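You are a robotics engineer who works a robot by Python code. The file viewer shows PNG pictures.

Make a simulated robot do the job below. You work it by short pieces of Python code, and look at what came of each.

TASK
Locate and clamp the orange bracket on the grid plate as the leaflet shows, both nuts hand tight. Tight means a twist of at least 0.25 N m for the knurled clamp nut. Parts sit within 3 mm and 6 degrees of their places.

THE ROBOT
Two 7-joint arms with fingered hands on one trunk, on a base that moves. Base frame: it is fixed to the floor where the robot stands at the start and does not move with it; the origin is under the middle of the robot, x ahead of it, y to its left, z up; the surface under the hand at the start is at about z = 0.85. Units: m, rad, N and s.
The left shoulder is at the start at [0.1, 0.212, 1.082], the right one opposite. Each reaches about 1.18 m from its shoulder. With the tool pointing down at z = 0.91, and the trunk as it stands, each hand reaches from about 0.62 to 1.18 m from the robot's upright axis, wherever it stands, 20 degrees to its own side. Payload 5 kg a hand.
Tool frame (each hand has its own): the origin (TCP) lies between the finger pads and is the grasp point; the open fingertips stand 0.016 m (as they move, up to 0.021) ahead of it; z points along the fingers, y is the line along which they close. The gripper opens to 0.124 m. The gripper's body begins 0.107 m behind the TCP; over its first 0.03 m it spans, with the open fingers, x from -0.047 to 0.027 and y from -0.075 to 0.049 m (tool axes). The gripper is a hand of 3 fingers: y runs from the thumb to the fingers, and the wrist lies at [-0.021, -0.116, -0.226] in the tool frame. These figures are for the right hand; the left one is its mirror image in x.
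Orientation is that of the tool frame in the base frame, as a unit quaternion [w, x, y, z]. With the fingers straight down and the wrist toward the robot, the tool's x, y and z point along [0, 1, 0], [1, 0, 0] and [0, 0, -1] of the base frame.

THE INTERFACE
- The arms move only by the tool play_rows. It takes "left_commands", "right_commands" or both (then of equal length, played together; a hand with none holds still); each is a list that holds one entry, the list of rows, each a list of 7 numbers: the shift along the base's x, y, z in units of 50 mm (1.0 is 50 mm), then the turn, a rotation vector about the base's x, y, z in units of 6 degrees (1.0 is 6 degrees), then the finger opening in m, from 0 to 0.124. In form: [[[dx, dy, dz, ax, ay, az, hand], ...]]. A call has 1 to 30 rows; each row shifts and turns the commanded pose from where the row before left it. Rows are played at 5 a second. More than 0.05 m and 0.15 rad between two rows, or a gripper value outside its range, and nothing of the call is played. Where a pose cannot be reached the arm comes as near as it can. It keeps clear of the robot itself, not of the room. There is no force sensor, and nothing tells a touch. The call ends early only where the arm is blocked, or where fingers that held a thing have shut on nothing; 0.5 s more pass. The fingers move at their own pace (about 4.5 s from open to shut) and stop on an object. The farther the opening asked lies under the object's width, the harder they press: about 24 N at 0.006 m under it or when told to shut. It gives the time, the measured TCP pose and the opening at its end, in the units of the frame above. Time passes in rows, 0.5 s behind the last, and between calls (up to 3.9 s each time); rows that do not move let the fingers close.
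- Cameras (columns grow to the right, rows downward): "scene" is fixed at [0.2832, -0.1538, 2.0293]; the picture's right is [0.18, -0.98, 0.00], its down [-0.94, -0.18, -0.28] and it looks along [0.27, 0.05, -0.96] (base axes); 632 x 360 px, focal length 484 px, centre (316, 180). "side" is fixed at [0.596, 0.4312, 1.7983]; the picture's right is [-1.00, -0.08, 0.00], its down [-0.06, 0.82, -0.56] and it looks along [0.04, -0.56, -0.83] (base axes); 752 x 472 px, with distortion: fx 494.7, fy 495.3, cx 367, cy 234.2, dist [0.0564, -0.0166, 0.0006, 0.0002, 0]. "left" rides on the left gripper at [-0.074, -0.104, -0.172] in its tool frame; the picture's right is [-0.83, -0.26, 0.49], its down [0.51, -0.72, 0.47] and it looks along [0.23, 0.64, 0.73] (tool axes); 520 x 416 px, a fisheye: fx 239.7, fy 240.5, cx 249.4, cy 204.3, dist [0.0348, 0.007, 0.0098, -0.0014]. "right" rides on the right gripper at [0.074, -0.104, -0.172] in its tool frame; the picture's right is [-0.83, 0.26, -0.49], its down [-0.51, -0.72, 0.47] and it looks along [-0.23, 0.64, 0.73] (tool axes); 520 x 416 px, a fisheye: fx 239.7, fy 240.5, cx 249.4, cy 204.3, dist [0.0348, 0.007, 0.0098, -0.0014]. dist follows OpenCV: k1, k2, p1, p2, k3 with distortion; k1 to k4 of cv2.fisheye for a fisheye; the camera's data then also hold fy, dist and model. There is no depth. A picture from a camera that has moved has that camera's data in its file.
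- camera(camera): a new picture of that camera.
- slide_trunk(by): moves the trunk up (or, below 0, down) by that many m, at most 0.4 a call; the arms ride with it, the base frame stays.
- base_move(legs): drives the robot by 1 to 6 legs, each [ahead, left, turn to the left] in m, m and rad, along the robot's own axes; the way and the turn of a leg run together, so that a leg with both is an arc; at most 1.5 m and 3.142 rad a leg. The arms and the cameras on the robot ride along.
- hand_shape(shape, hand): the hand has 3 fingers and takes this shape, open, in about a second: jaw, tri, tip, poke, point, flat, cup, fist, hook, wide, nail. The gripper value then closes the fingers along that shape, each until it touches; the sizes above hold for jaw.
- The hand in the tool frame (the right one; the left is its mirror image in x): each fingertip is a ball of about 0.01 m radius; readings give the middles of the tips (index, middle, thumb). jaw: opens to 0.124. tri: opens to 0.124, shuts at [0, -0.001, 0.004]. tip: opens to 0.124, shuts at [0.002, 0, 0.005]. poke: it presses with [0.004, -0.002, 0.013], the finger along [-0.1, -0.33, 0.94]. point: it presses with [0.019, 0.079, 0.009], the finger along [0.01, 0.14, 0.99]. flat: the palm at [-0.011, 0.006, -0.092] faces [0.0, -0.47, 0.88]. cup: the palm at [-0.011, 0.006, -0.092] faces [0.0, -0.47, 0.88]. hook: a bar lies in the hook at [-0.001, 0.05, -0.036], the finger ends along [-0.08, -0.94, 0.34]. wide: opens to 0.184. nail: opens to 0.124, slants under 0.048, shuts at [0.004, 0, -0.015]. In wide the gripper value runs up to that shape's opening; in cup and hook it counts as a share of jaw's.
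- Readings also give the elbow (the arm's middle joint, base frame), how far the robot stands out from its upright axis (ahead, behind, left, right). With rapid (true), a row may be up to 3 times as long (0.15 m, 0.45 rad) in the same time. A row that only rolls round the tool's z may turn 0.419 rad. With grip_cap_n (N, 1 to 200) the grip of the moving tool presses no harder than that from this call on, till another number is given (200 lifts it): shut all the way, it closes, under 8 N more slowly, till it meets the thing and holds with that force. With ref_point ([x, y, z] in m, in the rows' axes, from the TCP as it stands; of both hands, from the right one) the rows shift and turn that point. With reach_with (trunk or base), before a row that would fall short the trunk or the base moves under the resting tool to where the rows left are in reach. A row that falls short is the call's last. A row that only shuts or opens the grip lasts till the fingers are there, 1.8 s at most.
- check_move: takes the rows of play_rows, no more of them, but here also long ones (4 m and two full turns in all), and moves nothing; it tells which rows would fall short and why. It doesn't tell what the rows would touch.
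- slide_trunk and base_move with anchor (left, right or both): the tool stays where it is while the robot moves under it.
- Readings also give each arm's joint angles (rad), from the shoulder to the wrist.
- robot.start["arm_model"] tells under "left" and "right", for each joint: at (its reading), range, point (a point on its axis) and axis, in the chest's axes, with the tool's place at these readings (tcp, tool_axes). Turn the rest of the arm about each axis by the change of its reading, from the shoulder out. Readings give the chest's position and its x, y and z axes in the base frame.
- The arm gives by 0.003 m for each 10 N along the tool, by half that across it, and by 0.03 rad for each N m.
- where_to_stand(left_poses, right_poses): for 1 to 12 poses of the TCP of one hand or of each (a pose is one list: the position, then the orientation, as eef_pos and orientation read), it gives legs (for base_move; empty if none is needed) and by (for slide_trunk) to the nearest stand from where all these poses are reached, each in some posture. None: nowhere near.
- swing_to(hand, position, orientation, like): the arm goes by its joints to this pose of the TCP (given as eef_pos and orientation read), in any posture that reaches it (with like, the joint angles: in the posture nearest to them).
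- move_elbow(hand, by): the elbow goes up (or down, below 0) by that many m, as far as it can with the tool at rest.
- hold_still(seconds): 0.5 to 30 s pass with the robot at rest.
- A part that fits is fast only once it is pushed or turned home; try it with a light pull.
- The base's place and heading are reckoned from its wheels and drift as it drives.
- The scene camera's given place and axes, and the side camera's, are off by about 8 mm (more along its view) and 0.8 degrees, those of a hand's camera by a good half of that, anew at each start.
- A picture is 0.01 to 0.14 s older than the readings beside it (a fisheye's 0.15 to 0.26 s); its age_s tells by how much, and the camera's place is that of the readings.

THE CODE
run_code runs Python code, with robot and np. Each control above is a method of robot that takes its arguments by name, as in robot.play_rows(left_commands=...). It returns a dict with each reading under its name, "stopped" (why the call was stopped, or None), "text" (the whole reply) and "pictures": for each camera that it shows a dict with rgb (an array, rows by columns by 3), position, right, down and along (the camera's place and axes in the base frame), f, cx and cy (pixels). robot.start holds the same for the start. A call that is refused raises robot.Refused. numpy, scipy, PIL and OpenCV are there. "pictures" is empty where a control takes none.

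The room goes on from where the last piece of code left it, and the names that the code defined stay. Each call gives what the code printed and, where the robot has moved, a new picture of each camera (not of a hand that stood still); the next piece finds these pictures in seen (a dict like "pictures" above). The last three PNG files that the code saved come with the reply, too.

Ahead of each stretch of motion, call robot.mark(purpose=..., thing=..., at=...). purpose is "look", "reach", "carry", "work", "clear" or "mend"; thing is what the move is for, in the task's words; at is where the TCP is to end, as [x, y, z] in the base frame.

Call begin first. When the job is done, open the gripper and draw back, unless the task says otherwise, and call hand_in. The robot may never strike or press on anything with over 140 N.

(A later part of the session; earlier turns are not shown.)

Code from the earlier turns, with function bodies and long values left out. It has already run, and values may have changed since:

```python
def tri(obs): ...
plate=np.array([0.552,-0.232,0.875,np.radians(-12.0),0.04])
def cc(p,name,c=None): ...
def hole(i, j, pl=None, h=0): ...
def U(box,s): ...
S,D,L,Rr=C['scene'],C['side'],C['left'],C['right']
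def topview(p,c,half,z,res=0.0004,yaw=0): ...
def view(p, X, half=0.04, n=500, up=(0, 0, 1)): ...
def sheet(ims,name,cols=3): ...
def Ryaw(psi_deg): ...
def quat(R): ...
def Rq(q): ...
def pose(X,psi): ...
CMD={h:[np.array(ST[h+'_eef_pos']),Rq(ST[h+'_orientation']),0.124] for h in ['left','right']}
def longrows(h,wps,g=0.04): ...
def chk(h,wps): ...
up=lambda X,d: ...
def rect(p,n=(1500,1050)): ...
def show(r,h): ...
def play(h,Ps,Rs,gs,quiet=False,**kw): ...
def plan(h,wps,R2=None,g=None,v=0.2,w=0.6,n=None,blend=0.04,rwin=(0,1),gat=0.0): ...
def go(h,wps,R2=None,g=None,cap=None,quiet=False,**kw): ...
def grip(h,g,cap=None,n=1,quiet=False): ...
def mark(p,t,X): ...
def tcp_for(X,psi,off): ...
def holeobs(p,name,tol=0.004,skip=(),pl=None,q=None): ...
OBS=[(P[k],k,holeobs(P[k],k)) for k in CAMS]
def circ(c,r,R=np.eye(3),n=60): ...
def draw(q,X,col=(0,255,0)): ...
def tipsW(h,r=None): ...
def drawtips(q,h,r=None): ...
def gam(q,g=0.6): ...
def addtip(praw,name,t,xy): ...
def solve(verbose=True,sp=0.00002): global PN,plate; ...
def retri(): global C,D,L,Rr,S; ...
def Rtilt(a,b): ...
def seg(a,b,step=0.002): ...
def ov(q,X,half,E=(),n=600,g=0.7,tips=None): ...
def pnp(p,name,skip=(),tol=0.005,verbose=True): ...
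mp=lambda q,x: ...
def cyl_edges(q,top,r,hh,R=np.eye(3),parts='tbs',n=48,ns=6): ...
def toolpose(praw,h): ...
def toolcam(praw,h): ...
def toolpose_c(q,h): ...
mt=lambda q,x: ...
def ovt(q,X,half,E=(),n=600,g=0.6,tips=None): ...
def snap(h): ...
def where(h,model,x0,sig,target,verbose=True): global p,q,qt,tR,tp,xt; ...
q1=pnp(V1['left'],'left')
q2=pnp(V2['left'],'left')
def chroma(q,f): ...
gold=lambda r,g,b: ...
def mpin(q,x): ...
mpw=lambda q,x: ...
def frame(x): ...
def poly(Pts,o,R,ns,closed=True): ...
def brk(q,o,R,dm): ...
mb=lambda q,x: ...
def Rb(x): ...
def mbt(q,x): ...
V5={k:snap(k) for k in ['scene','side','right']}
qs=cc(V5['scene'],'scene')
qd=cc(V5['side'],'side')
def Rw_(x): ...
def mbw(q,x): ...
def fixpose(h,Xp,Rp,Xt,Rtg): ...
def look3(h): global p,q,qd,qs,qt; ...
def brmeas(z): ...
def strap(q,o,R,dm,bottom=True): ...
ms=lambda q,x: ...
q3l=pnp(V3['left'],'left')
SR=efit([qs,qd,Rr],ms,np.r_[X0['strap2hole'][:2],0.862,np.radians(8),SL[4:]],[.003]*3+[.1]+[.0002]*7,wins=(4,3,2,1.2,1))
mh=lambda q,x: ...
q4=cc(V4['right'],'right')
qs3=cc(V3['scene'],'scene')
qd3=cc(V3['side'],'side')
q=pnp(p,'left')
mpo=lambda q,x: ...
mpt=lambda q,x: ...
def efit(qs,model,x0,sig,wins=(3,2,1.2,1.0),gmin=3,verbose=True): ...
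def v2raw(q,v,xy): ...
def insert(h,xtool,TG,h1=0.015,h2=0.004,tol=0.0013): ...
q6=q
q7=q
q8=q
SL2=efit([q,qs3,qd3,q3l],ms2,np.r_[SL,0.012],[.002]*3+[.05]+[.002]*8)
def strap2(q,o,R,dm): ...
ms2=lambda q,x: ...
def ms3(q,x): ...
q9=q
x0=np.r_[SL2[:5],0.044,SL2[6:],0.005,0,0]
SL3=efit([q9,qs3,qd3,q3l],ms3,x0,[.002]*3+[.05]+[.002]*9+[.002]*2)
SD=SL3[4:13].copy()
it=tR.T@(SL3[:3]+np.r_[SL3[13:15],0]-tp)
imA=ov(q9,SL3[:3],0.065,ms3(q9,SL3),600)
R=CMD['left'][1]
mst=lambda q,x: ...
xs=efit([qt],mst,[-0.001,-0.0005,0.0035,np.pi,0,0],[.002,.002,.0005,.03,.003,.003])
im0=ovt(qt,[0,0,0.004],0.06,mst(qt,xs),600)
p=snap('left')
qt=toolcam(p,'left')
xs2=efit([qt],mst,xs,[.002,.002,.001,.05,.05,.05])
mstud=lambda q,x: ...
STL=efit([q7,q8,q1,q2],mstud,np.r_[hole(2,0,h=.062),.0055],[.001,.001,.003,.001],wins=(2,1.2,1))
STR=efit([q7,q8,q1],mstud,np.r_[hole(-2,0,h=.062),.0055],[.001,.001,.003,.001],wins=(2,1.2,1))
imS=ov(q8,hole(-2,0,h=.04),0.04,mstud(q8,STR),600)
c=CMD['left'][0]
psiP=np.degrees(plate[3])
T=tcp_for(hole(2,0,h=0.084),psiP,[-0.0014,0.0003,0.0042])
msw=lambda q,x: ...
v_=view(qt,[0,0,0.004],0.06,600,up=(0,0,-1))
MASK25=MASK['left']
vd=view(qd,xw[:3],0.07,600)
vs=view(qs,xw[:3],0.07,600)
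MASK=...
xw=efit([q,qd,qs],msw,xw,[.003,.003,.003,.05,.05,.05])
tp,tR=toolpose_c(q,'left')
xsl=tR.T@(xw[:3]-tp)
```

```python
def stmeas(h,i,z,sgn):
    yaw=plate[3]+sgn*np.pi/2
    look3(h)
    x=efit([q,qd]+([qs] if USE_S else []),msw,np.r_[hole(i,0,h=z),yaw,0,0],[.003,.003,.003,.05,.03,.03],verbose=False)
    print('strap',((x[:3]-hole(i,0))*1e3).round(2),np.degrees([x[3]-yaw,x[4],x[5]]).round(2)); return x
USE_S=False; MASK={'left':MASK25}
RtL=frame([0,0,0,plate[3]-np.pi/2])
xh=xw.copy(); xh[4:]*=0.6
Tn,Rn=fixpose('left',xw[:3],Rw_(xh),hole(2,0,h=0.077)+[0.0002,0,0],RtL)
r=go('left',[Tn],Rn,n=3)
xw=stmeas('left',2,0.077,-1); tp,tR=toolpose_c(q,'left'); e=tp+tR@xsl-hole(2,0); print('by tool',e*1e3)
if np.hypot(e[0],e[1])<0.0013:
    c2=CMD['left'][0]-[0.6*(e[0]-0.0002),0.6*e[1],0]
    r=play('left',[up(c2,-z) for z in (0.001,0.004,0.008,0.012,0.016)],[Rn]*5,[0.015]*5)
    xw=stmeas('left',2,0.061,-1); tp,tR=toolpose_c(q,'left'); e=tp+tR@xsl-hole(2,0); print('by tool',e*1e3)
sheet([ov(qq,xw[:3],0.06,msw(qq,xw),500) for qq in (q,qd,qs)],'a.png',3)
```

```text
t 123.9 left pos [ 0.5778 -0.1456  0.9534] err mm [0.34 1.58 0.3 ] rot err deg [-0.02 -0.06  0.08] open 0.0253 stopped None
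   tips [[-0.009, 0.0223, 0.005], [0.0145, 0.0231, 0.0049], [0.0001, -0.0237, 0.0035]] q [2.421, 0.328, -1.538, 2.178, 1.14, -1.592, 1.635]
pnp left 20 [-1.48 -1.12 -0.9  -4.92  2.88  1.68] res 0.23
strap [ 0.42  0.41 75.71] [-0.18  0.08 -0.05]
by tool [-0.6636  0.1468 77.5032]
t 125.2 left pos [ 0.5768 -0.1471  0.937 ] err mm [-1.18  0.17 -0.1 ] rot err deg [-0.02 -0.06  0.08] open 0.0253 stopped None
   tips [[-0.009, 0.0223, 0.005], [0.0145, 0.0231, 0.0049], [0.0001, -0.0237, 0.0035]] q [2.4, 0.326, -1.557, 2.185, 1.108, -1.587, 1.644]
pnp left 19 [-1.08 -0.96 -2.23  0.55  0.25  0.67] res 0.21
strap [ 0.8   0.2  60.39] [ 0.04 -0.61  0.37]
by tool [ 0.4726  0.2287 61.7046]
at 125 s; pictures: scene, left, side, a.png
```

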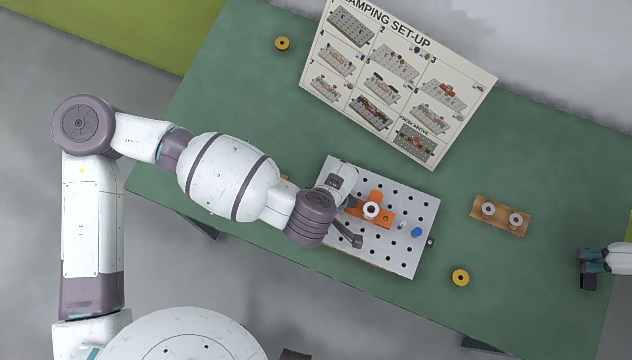

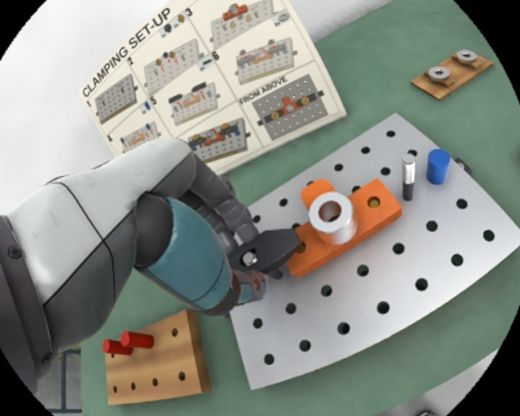

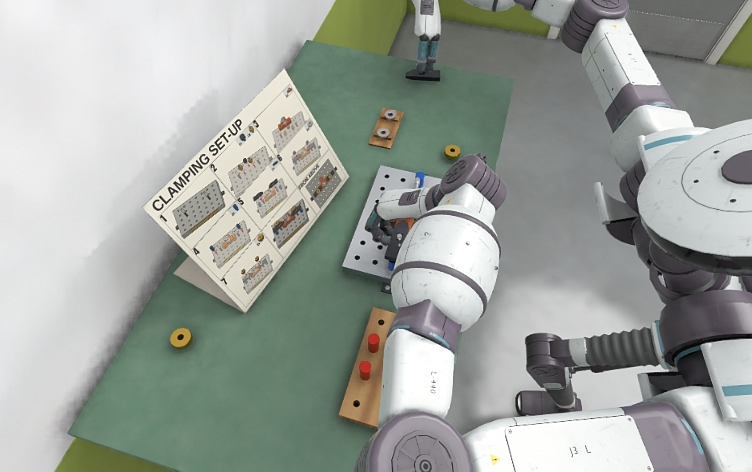

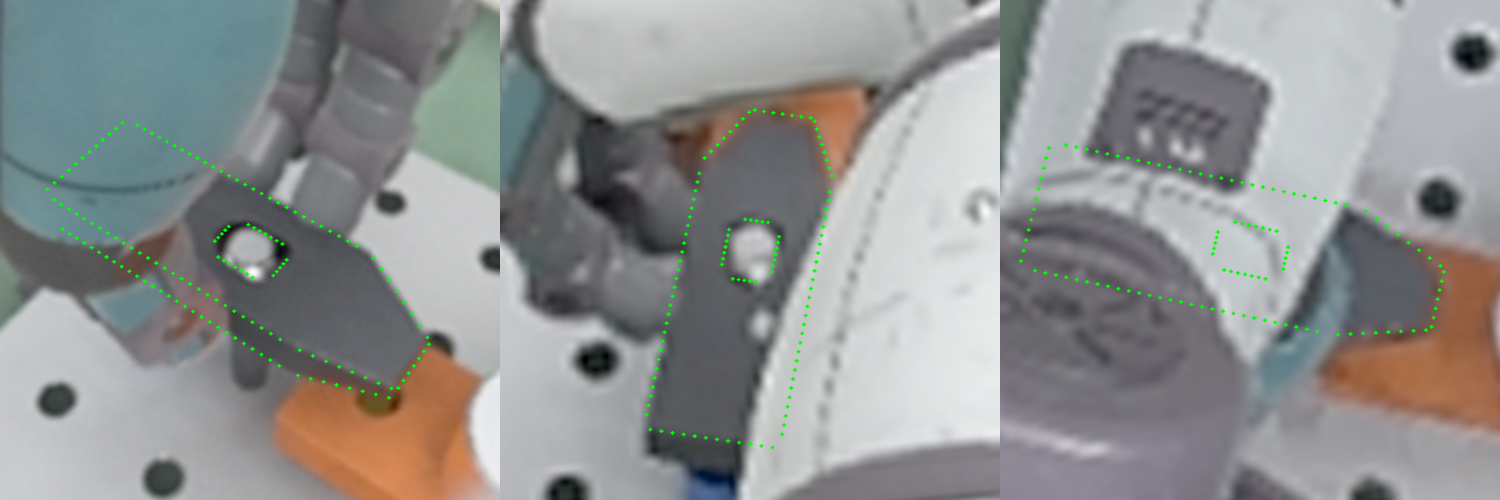

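```python
r=go('left',[CMD['left'][0]-[0.0004,0.0001,0.0185]],n=5)
xw=stmeas('left',2,0.043,-1); tp,tR=toolpose_c(q,'left'); print('tcp-cmd',tp-CMD['left'][0])
assert xw[2]-plate[2]<0.0452
mnut=lambda q,x: cyl_edges(q,x[:3],x[3],x[4])+cyl_edges(q,x[:3],x[5],0,parts='t',n=20)
MASK={}
NR=efit([q6,qd3,qs3,Rr],mnut,[0.4522,-0.4631,0.8705,0.02,0.012,0.0058],[.002]*3+[.001,.003,.001])
NL=efit([q9,q3l,qd3,qs3],mnut,np.r_[0.9887,0.08,0.8705,NR[3:]],[.002]*3+[.001,.001,.001])
mwa=lambda q,x: cyl_edges(q,x[:3],x[3],x[4],ns=3)+cyl_edges(q,x[:3],x[5],0,parts='t',n=20)
W1=efit([q6,qd3,qs3,q8],mwa,[0.6305,-0.5129,0.869,0.016,0.005,0.006],[.002]*3+[.001,.002,.001])
W2=efit([q6,qd3,qs3,q8],mwa,[0.616,-0.5813,0.869,0.016,0.005,0.006],[.002]*3+[.001,.002,.001])
c=CMD['left'][0]
mark('clear','strap clamp',up(c,0.05))
r=play('left',[c,c,up(c,0.001),up(c,0.003)],[CMD['left'][1]]*4,[0.044]*4)
T=tcp_for([NL[0],NL[1],0.869],-12,[0.0045,0.001,0])-[-0.0003,0.001,0.0]
mark('reach','knurled clamp nut',T)
r=go('left',[[c[0],c[1],0.985],[0.80,0.08,0.985],[T[0],T[1],0.96],up(T,0.04)],-12,0.054,v=0.28,blend=0.04)
look3('left')
sheet([ov(q,NL[:3],0.035,mnut(q,NL),500),ov(q9,NL[:3],0.035,(),500),ov(qd3,NR[:3],0.035,mnut(qd3,NR),500),ov(q6,W1[:3],0.04,mwa(q6,W1),500),ov(q8,W1[:3],0.04,mwa(q8,W1),500),ov(q4,W2[:3],0.04,mwa(q4,W2),500)],'a.png',3)
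```

```text
t 126.6 left pos [ 0.5772 -0.1464  0.9237] err mm [-0.38  0.97  5.1 ] rot err deg [-0.04 -0.22 -0.01] open 0.026 stopped None
   tips [[-0.009, 0.0223, 0.005], [0.0145, 0.0231, 0.0049], [0.0001, -0.0237, 0.0035]] q [2.393, 0.326, -1.58, 2.189, 1.086, -1.574, 1.658]
pnp left 19 [ 0.09 -0.09  1.22  0.93  0.32 -0.56] res 0.14
strap [ 0.89  0.22 44.88] [-0.47 -0.16  0.39]
tcp-cmd [0.0003 0.0009 0.0036]
fit [ 0.4522 -0.4632  0.8703  0.0192  0.0006  0.0059] sd [0.04 0.07 0.19 0.03 0.28 0.06] n [102, 104, 104, 104]
fit [0.9893 0.08   0.8698 0.0191 0.0012 0.0057] sd [0.11 0.07 0.15 0.06 0.25 0.12] n [48, 104, 104, 104]
fit [ 0.6305 -0.5123  0.8698  0.0161  0.      0.006 ] sd [0.08 0.08 0.1  0.05 0.13 0.1 ] n [95, 98, 97, 98]
fit [ 0.616  -0.5807  0.8698  0.0161  0.0001  0.0061] sd [0.08 0.11 0.11 0.05 0.14 0.1 ] n [93, 96, 98, 98]
t 128.8 left pos [ 0.5775 -0.1464  0.9201] err mm [-0.08  0.97 -1.5 ] rot err deg [-0.02 -0.06  0.08] open 0.0433 stopped None
   tips [[-0.009, 0.0323, 0.0046], [0.0155, 0.0321, 0.0053], [0.0, -0.0329, 0.0041]] q [2.391, 0.325, -1.581, 2.19, 1.086, -1.576, 1.658]
t 132.8 left pos [0.9883 0.0767 0.9088] err mm [ 0.61  1.84 -0.2 ] rot err deg [ 0.32 -0.03 -0.18] open 0.0525 stopped None
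   tips [[-0.0091, 0.037, 0.0058], [0.0153, 0.0372, 0.0051], [-0.0001, -0.0385, 0.0049]] q [2.258, 0.485, -1.545, 1.258, 1.227, -1.096, 0.641]
few holes 0
at 133 s; pictures: scene, left, side, a.png
```

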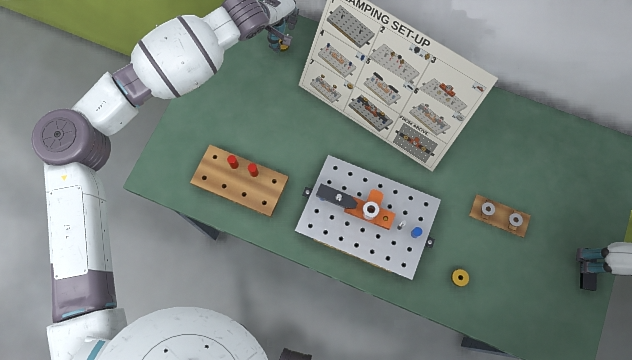

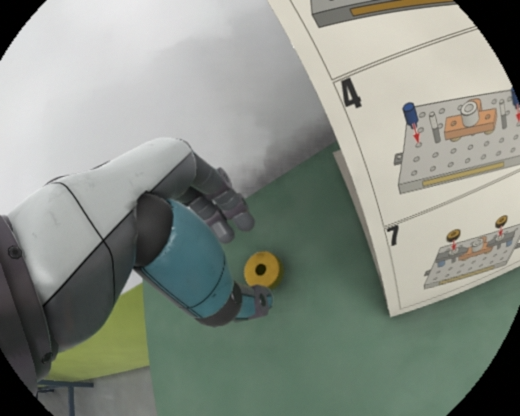

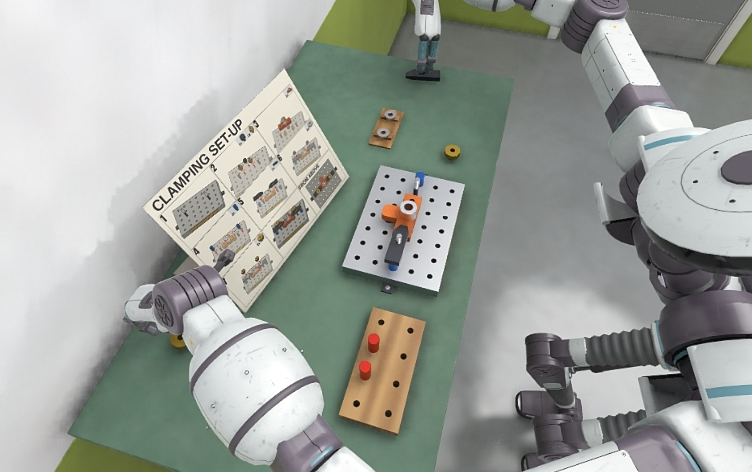

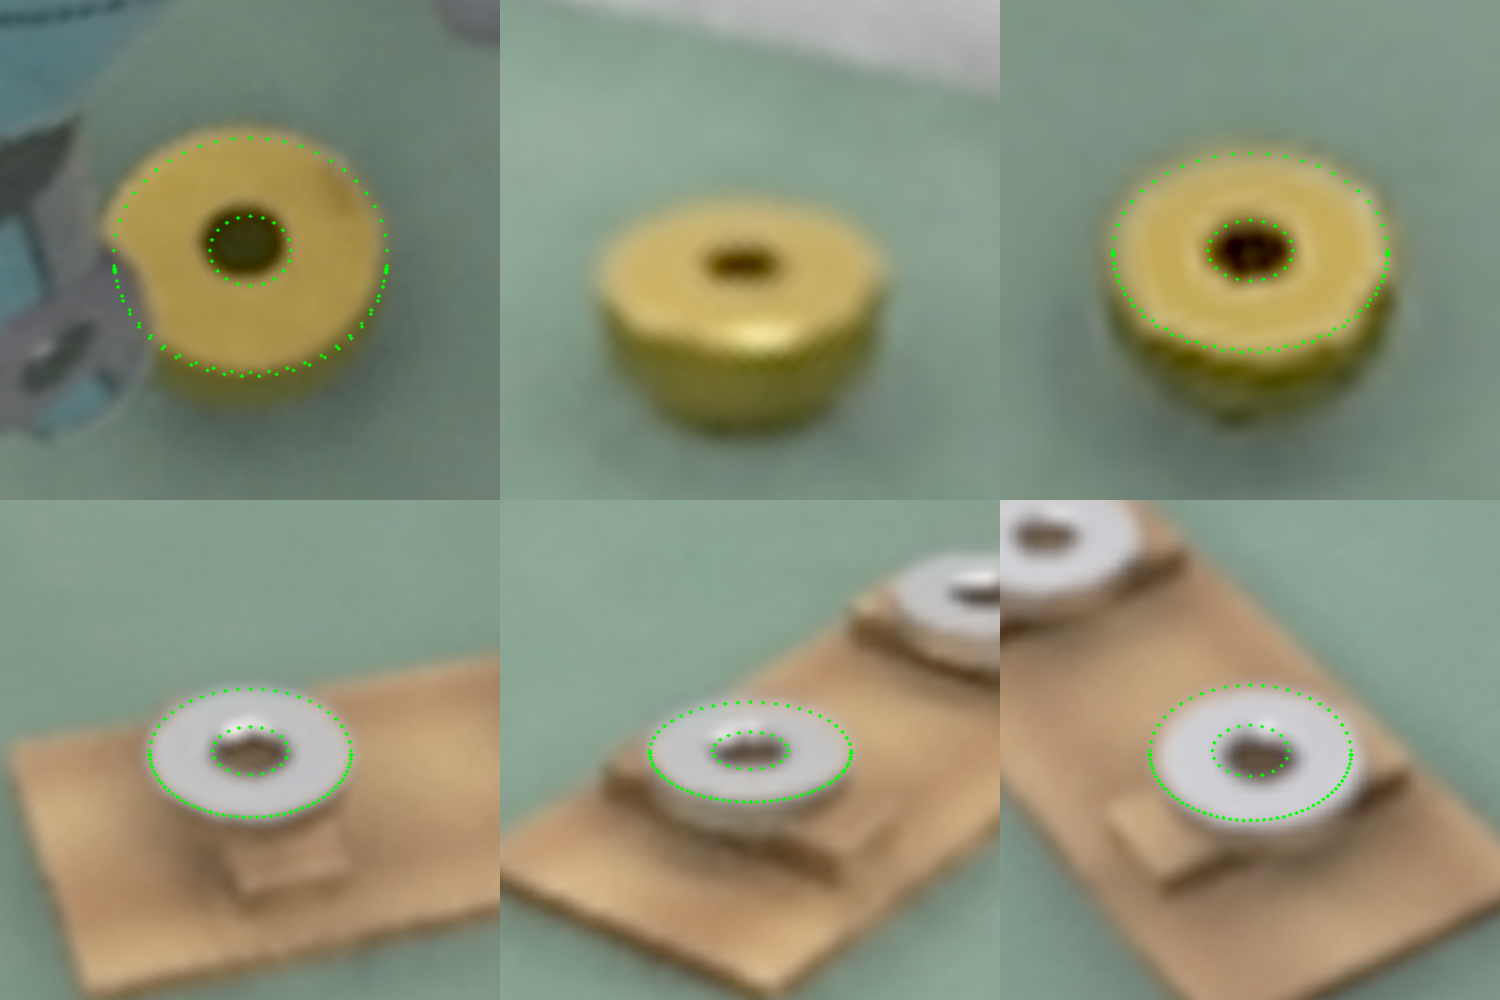

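```python
yaw=plate[3]-np.pi/2
x=efit([qs,qd],msw,np.r_[hole(2,0,h=0.044),yaw,0,0],[.003,.003,.003,.05,.01,.01]); print('strap L',((x[:3]-hole(2,0))*1e3).round(2),np.degrees([x[3]-yaw,x[4],x[5]]).round(2))
imA=ov(qs,x[:3],0.07,msw(qs,x),500); imB=ov(qd,x[:3],0.07,msw(qd,x),500)
qs5=cc(V5['scene'],'scene'); qd5=cc(V5['side'],'side')
SR2=efit([qs5,qd5,Rr],msw,np.r_[SR[:4],0,0],[.002,.002,.0005,.03,1e-4,1e-4]); print(np.degrees(SR2[3]))
p=snap('right'); qt=toolcam(p,'right'); q=cc(p,'right'); tp,tR=toolpose_c(q,'right'); print(tR.T@(SR2[:3]-tp),tp-CMD['right'][0])
xs=efit([qt],mst,np.r_[tR.T@(SR2[:3]-tp),np.pi,0,0],[.003,.003,.0003,.03,.002,.002])
sheet([imA,imB,ovt(qt,xs[:3],0.07,mst(qt,xs),500)],'a.png',3)
```

```text
fit [ 0.5764 -0.1484  0.9192 -1.7914  0.0093 -0.0003] sd [0.09 0.17 0.32 3.04 4.77 8.84] n [85, 110]
strap L [ 0.7  -0.03 44.91] [-0.58  0.53 -0.02]
fit [ 0.5354 -0.7657  0.8624  0.0046 -0.     -0.    ] sd [0.11 0.18 0.22 2.65 0.1  0.1 ] n [110, 115, 147]
0.2636608988284866
[-0.0045  0.0012  0.0416] [ 0.003  -0.0014 -0.0015]
fit [-0.0059  0.0015  0.0416  3.154   0.0002  0.0004] sd [0.12 0.15 0.27 3.21 1.96 1.97] n [118]
at 133 s; pictures: a.png
```

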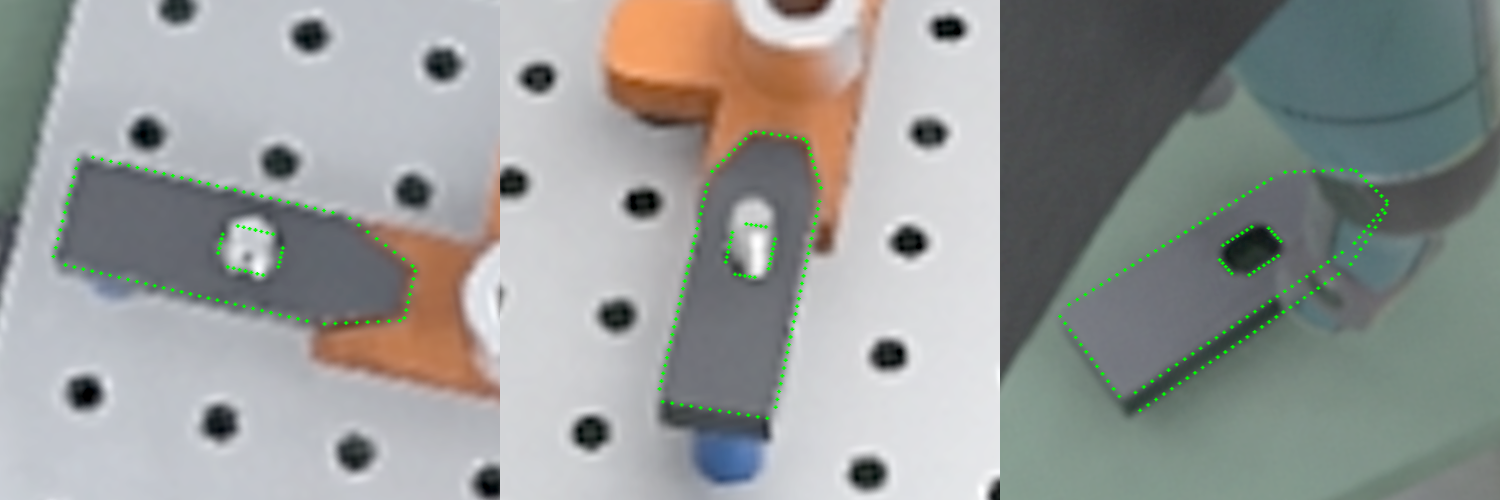

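```python
R=CMD['right'][1]; T=CMD['right'][0]+R@[-0.0055+0.008,0.0014+0.0003,0]; T[2]=0.8650
mark('reach','strap clamp',T)
r=go('right',[up(T,0.028),T],n=5,blend=0.008)
assert not r['stopped']
r=grip('right',0.015,cap=26,n=2)
p=snap('right'); qt=toolcam(p,'right')
xs=efit([qt],mst,[-0.008,-0.0005,0.0035,np.pi,0,0],[.002,.002,.0005,.03,.003,.003]); im0=ovt(qt,[0,0,0.004],0.06,mst(qt,xs),600)
mark('carry','strap clamp',hole(-2,0,h=0.048))
r=go('right',[up(T,0.03)],n=5)
p=snap('right'); qt=toolcam(p,'right')
xs2=efit([qt],mst,xs,[.002,.002,.001,.05,.05,.05])
sheet([im0,ovt(qt,[0,0,0.004],0.06,mst(qt,xs2),600)],'a.png',2)
chk('right',[(up(T,.12),95),(hole(-2,0,h=.11),168),(hole(-2,0,h=.04),168)])
```

```text
t 134.1 right pos [ 0.5271 -0.7632  0.8668] err mm [1.83 0.63 1.8 ] rot err deg [-0.11 -0.23 -0.02] open 0.0449 stopped None
   tips [[0.0085, 0.0322, 0.0047], [-0.0156, 0.0321, 0.0052], [0.0006, -0.0338, 0.0045]] q [2.33, 1.543, -1.679, 1.182, 2.18, -1.806, -1.871]
t 135.5 right pos [ 0.5274 -0.7629  0.8665] err mm [2.13 0.93 1.5 ] rot err deg [-0.11 -0.23 -0.02] open 0.0273 stopped None
   tips [[0.0092, 0.0219, 0.0046], [-0.0154, 0.0232, 0.0048], [-0.0002, -0.0239, 0.0031]] q [2.33, 1.543, -1.679, 1.183, 2.18, -1.805, -1.871]
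fit [-0.009   0.0009  0.0031  3.1261  0.0001 -0.0002] sd [0.17 0.25 0.4  4.13 2.94 2.94] n [78]
t 136.8 right pos [ 0.528  -0.7633  0.895 ] err mm [2.73 0.53 0.  ] rot err deg [-0.11 -0.23  0.09] open 0.0272 stopped None
   tips [[0.0092, 0.0219, 0.0046], [-0.0154, 0.0232, 0.0048], [-0.0002, -0.0239, 0.0031]] q [2.349, 1.541, -1.632, 1.18, 2.164, -1.857, -1.836]
fit [-0.0084 -0.0003  0.0017  3.1318  0.0287  0.0089] sd [ 0.27  0.36  0.59  7.23 10.17 12.28] n [81]
right every row is in reach
right fingertips at the last pose, as now bent (base frame): [[0.52, -0.309, 0.91], [0.524, -0.285, 0.91], [0.567, -0.31, 0.912]]
at 137 s; pictures: scene, right, side, a.png
```

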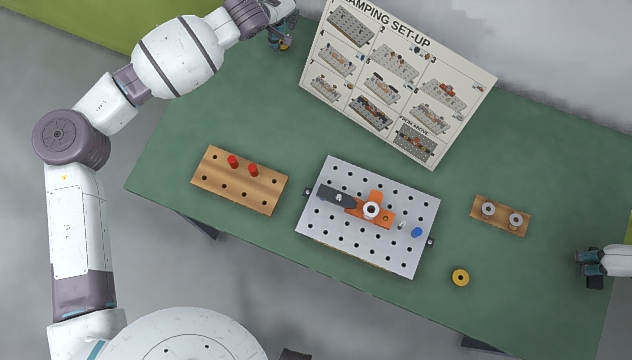

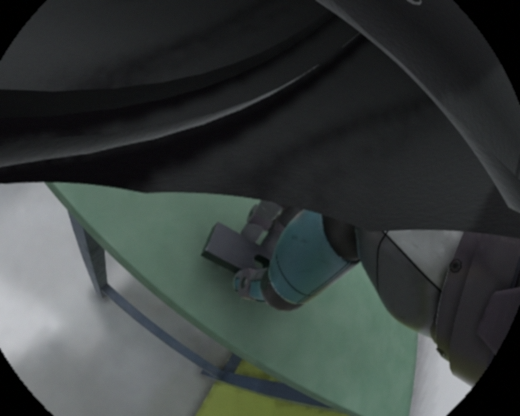

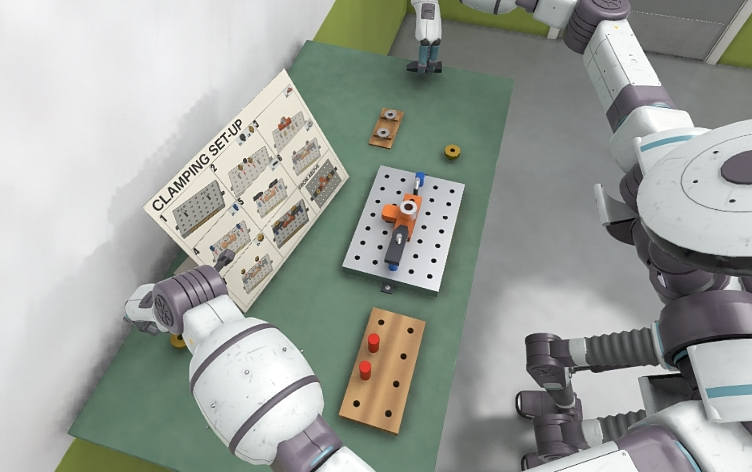

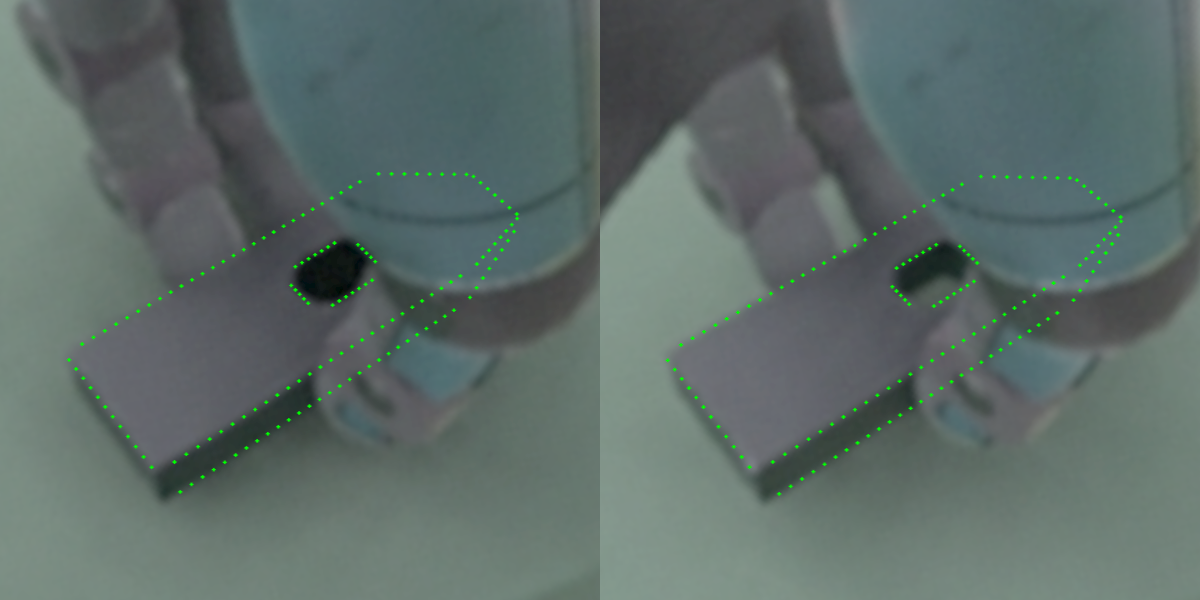

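```python
MASKR25=[v2raw(qt,im0,[(230,0),(270,110),(370,245),(378,280),(330,330),(312,390),(340,435),(440,450),(600,300),(600,0)])]
xsr=np.array([-0.0088,0.0004,0.003])
c=CMD['right'][0]; psiR=psiP+180-0.6
T=tcp_for(hole(-2,0,h=0.084),psiR,xsr)-[0.0015,0,0]
r=go('right',[[c[0],c[1]+0.02,0.985],[T[0],T[1],0.985],T],psiR,v=0.22,blend=0.04,rwin=(0.25,0.9))
look3('right'); MASK={'right':MASKR25}
tp,tR=toolpose_c(q,'right'); print('by tool',(tp+tR@xsr-hole(-2,0))*1e3)
yaw=plate[3]+np.pi/2
xw=efit([q,qd,qs],msw,np.r_[tp+tR@xsr,yaw,0,0],[.003,.003,.003,.05,.03,.03])
print((xw[:3]-hole(-2,0))*1e3,np.degrees([xw[3]-yaw,xw[4],xw[5]]))
sheet([ov(qq,xw[:3],0.07,msw(qq,xw),500) for qq in (q,qd,qs)],'a.png',3)
```

```text
t 141.1 right pos [ 0.5417 -0.3135  0.9615] err mm [ 2.43 -0.05  0.19] rot err deg [-0.23  0.11  0.16] open 0.0271 stopped None
   tips [[0.0092, 0.0219, 0.0046], [-0.0152, 0.023, 0.0047], [0.0013, -0.0234, 0.0027]] q [2.47, 1.101, -1.67, 1.946, 2.332, -1.937, -1.936]
pnp right 12 [ 1.66  0.56  0.67 -0.07  1.09  0.37] res 0.12
by tool [-1.5301  1.6761 83.8719]
fit [ 0.5417 -0.3038  0.9588  1.3255 -0.0084 -0.0277] sd [0.1  0.1  0.17 3.29 5.15 6.82] n [60, 93, 69]
[-0.6212  0.9853 84.4478] [-1.991  -0.4831 -1.5854]
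at 141 s; pictures: scene, right, side, a.png
```

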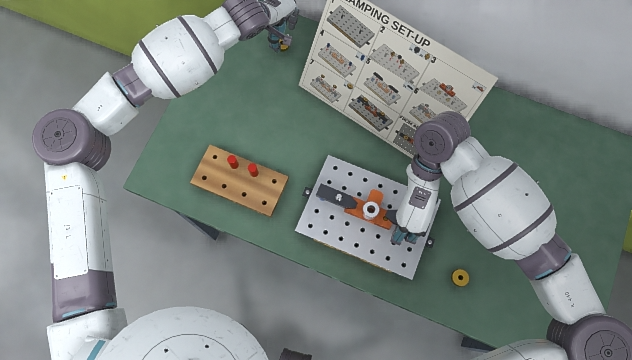

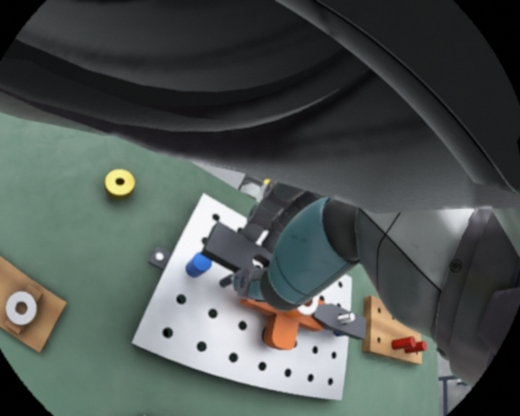

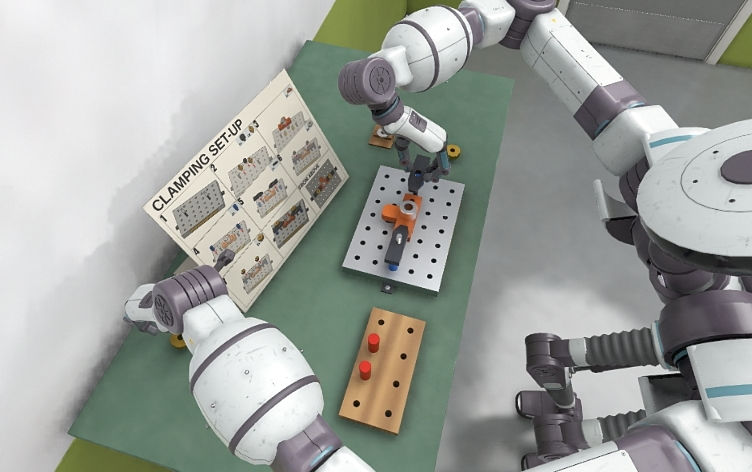

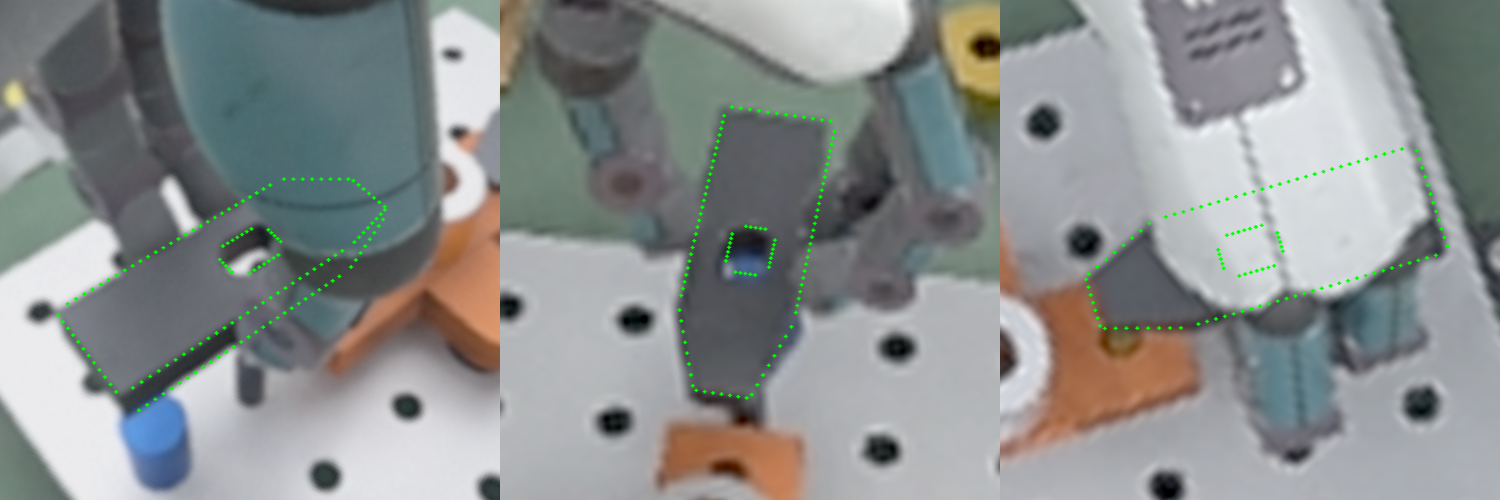

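```python
OBS.append((p,'right',q['m']))
xsr=tR.T@(xw[:3]-tp); print(xsr)
RtR=frame([0,0,0,plate[3]+np.pi/2])
xh=xw.copy(); xh[4:]*=0.6
Tn,Rn=fixpose('right',xw[:3],Rw_(xh),hole(-2,0,h=0.078)+[0.0001,0.0002,0],RtR)
r=go('right',[Tn],Rn,n=3)
xw=stmeas('right',-2,0.078,1); tp,tR=toolpose_c(q,'right'); e=tp+tR@xsr-hole(-2,0); print('by tool',e*1e3)
e=(e+xw[:3]-hole(-2,0))/2
if abs(e[0])<0.0011 and abs(e[1])<0.002:
    c2=CMD['right'][0]-[0.6*(e[0]-0.0002),0.6*e[1],0]
    r=play('right',[up(c2,-z) for z in (0.001,0.004,0.008,0.012,0.016)],[Rn]*5,[0.015]*5)
    xw=stmeas('right',-2,0.062,1); tp,tR=toolpose_c(q,'right'); e=tp+tR@xsr-hole(-2,0); print('by tool',e*1e3)
sheet([ov(qq,xw[:3],0.06,msw(qq,xw),500) for qq in (q,qd,qs)],'a.png',3)
```

```text
[-0.0083 -0.0006  0.0024]
t 142.0 right pos [ 0.5408 -0.3138  0.9561] err mm [0.43 0.53 1.24] rot err deg [ 0.16 -0.02 -0.04] open 0.0271 stopped None
   tips [[0.0092, 0.0219, 0.0046], [-0.0152, 0.023, 0.0047], [0.0013, -0.0234, 0.0027]] q [2.456, 1.096, -1.67, 1.941, 2.328, -1.951, -1.967]
pnp right 12 [ 1.    0.95  1.18 -4.16  4.41  5.64] res 0.23
strap [ 0.41 -0.32 78.29] [-0.04 -0.72 -1.19]
by tool [ 0.5549 -0.014  77.8739]
t 143.3 right pos [ 0.5411 -0.3148  0.9401] err mm [ 0.9  -0.57  1.24] rot err deg [ 0.16 -0.02 -0.04] open 0.0272 stopped None
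   tips [[0.0099, 0.0227, 0.004], [-0.0152, 0.023, 0.0047], [0.0013, -0.0234, 0.0027]] q [2.429, 1.101, -1.672, 1.946, 2.304, -1.936, -1.977]
pnp right 13 [ 2.9   1.   -1.45  1.9   0.59  0.87] res 0.23
strap [ 0.04  0.43 63.44] [-0.04 -0.55 -0.93]
by tool [ 0.1945  0.5439 63.7234]
at 143 s; pictures: scene, right, side, a.png
```

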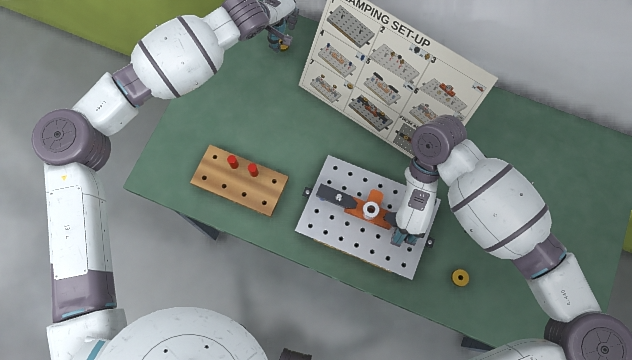

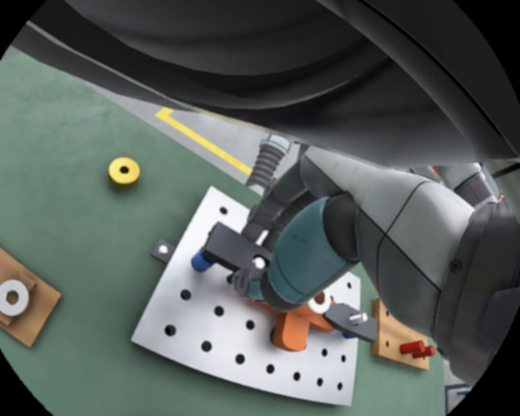

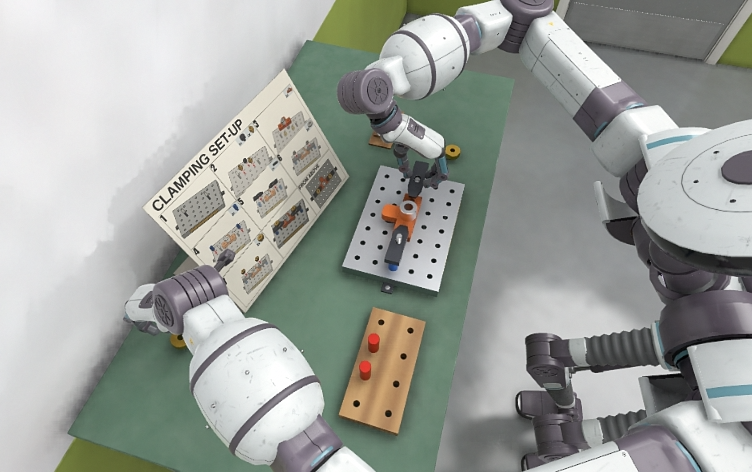

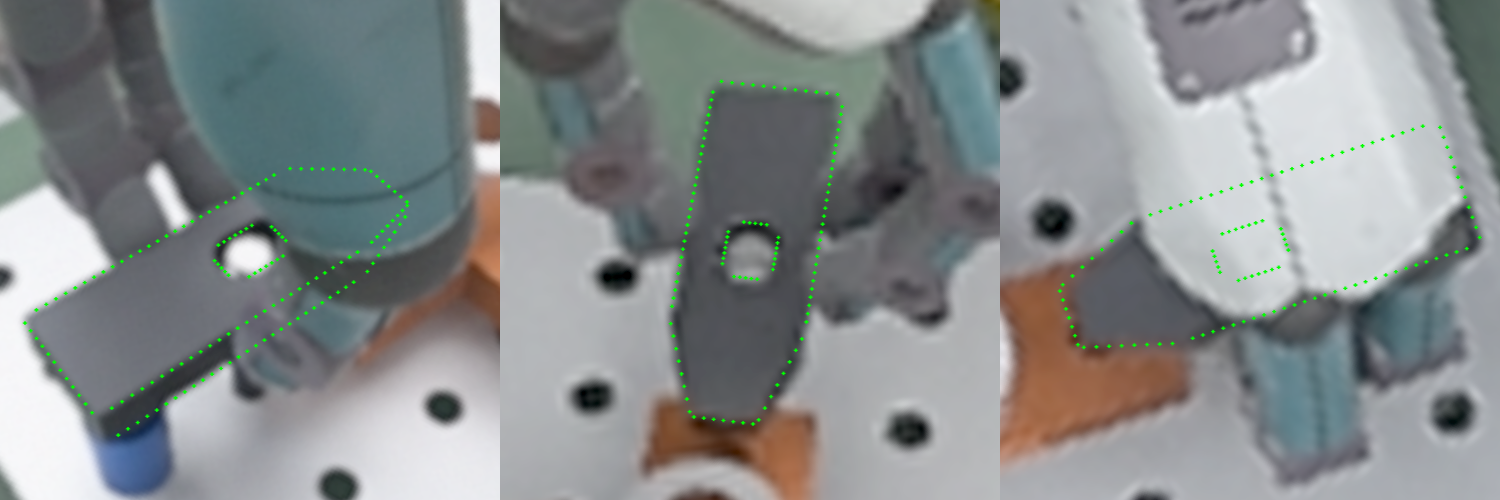

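```python
r=go('right',[CMD['right'][0]-[0.0,0.0002,0.0195]],n=5)
xw=stmeas('right',-2,0.0445,1); tp,tR=toolpose_c(q,'right'); print('tcp-cmd',tp-CMD['right'][0])
assert xw[2]-plate[2]<0.046
c=CMD['right'][0]
mark('clear','strap clamp',up(c,0.05))
r=play('right',[c,c,up(c,0.001),up(c,0.003)],[CMD['right'][1]]*4,[0.045]*4)
T=tcp_for([W1[0],W1[1],0.8722],78,[-0.0055,0.001,0])-[0.0012,0,0.0005]
mark('reach','washer',T)
r=go('right',[[c[0],c[1],0.975],[T[0],T[1],0.96],up(T,0.032)],78,0.045,v=0.25,blend=0.03,rwin=(0.15,0.9))
MASK={}
look3('right'); tp,tR=toolpose_c(q,'right')
mw=lambda q,x: cyl_edges(q,x[:3],0.0161,0,parts='t')+cyl_edges(q,x[:3],0.006,0,parts='f',n=20)
x1=efit([q],mw,W1[:3],[.003,.003,1e-5]); it=tR.T@(x1-tp); print('in tool',it,'tcp-cmd',tp-CMD['right'][0])
x=efit([qs,qd,q],msw,xw,[.003,.003,.003,.05,.01,.01]); print('strap R',((x[:3]-hole(-2,0))*1e3).round(2),np.degrees([x[3]-yaw,x[4],x[5]]).round(2))
sheet([ov(q,x1,0.05,mw(q,x1),500),ov(qd,x1,0.06,mw(qd,x1),500,tips='right'),ov(qs,hole(0,0),0.15,(),500)],'a.png',3)
```

```text
t 144.8 right pos [ 0.5398 -0.3129  0.9231] err mm [-0.4   1.53  3.74] rot err deg [ 0.14 -0.18 -0.2 ] open 0.0274 stopped None
   tips [[0.0099, 0.0227, 0.004], [-0.0148, 0.0217, 0.0041], [0.0001, -0.0236, 0.0029]] q [2.414, 1.103, -1.695, 1.951, 2.276, -1.908, -1.997]
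pnp right 12 [-0.49  1.07  1.18  1.75 -1.19  0.89] res 0.24
strap [ 0.45 -0.11 45.46] [ 0.64 -0.32 -2.42]
tcp-cmd [0.     0.0016 0.0009]
t 147.1 right pos [ 0.5417 -0.3155  0.9228] err mm [ 1.5  -1.07  0.44] rot err deg [ 0.15 -0.02 -0.2 ] open 0.0457 stopped None
   tips [[0.0091, 0.0315, 0.0056], [-0.0149, 0.0332, 0.005], [0.0002, -0.035, 0.0032]] q [2.414, 1.103, -1.693, 1.951, 2.278, -1.911, -1.997]
t 151.6 right pos [ 0.6247 -0.5122  0.904 ] err mm [ 0.94 -0.07  0.3 ] rot err deg [0.01 0.11 0.18] open 0.0457 stopped None
   tips [[0.0091, 0.0315, 0.0056], [-0.0149, 0.0332, 0.005], [0.0002, -0.035, 0.0032]] q [2.396, 1.468, -1.682, 1.672, 2.194, -1.393, -1.19]
pnp right 7 [ 1.93  1.93 -0.91 -1.64  1.09  1.75] res 0.11
fit [ 0.6307 -0.5138  0.8698] sd [0.08 0.1  0.01] n [49]
in tool [-0.0052 -0.0002  0.0345] tcp-cmd [ 0.002  -0.0005  0.0006]
fit [ 0.5429 -0.3049  0.9192  1.3659 -0.0192 -0.048 ] sd [0.07 0.12 0.1  2.36 2.69 6.55] n [92, 106, 122]
strap R [ 0.57 -0.09 44.9 ] [ 0.32 -1.1  -2.75]
at 152 s; pictures: scene, right, side, a.png
```

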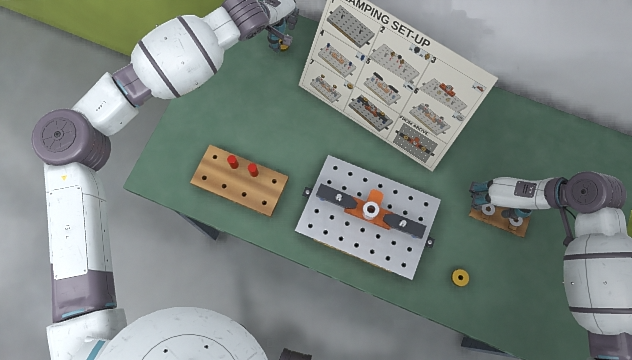

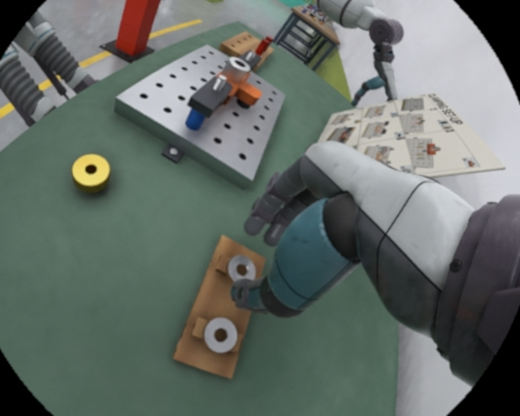

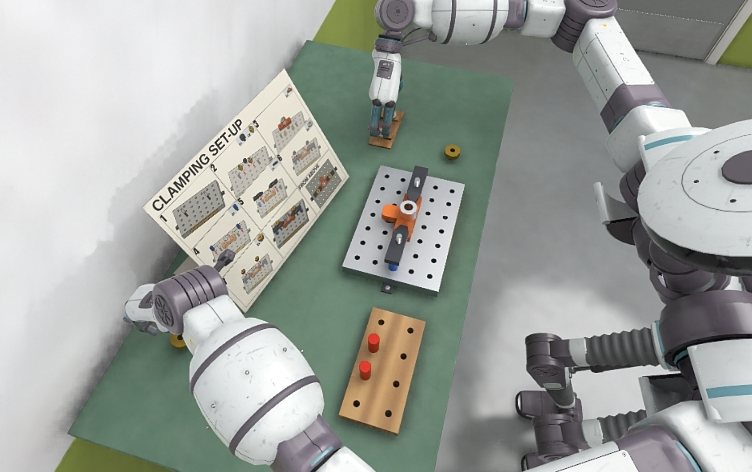

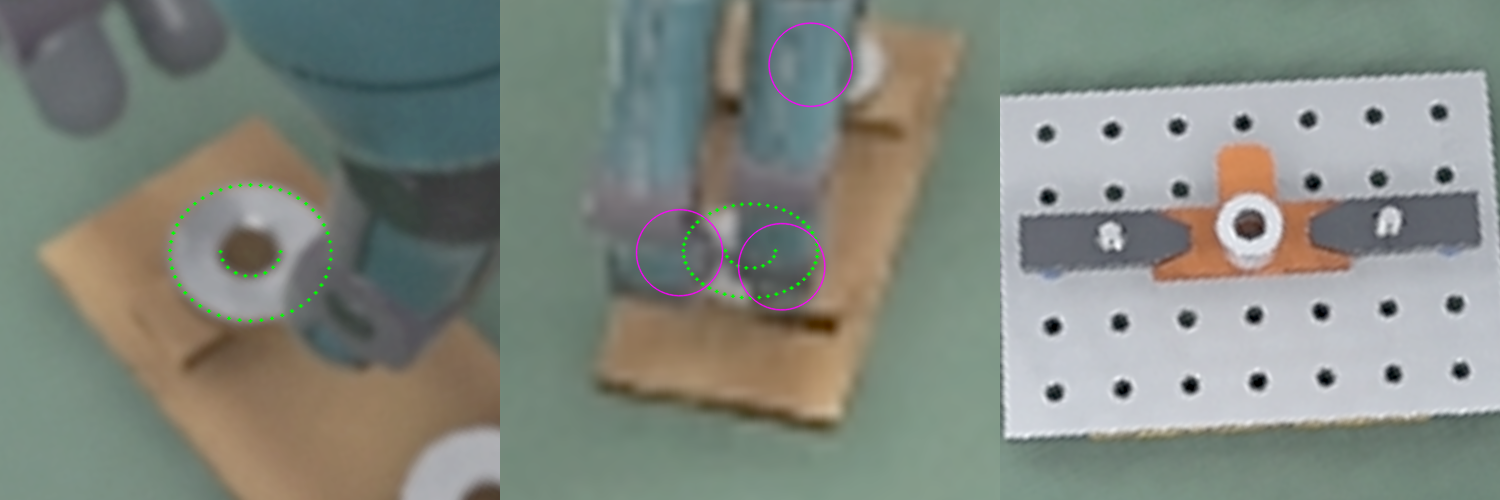

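```python
x=efit([qs,qd,q],msw,np.r_[hole(-2,0,h=.0443),yaw,0,0],[.003,.003,.003,.05,.05,.05],wins=(1.5,1,1)); print('strap R',((x[:3]-hole(-2,0))*1e3).round(2),np.degrees([x[3]-yaw,x[4],x[5]]).round(2))
xn=np.r_[hole(-2,0,h=.0443),yaw,0,0]
sheet([ov(q,hole(-2,0,h=.03),0.055,msw(q,xn)+mpo(q,hole(-3,0,h=.031)),750,g=0.5),ov(q,hole(-2,0,h=.03),0.055,(),750,g=0.5)],'a.png',2)
```

```text
fit [ 0.5428 -0.3049  0.9192  1.3664 -0.023  -0.0589] sd [0.07 0.13 0.1  2.37 3.   8.55] n [92, 106, 120]
strap R [ 0.53 -0.1  44.87] [ 0.35 -1.32 -3.37]
at 152 s; pictures: a.png
```

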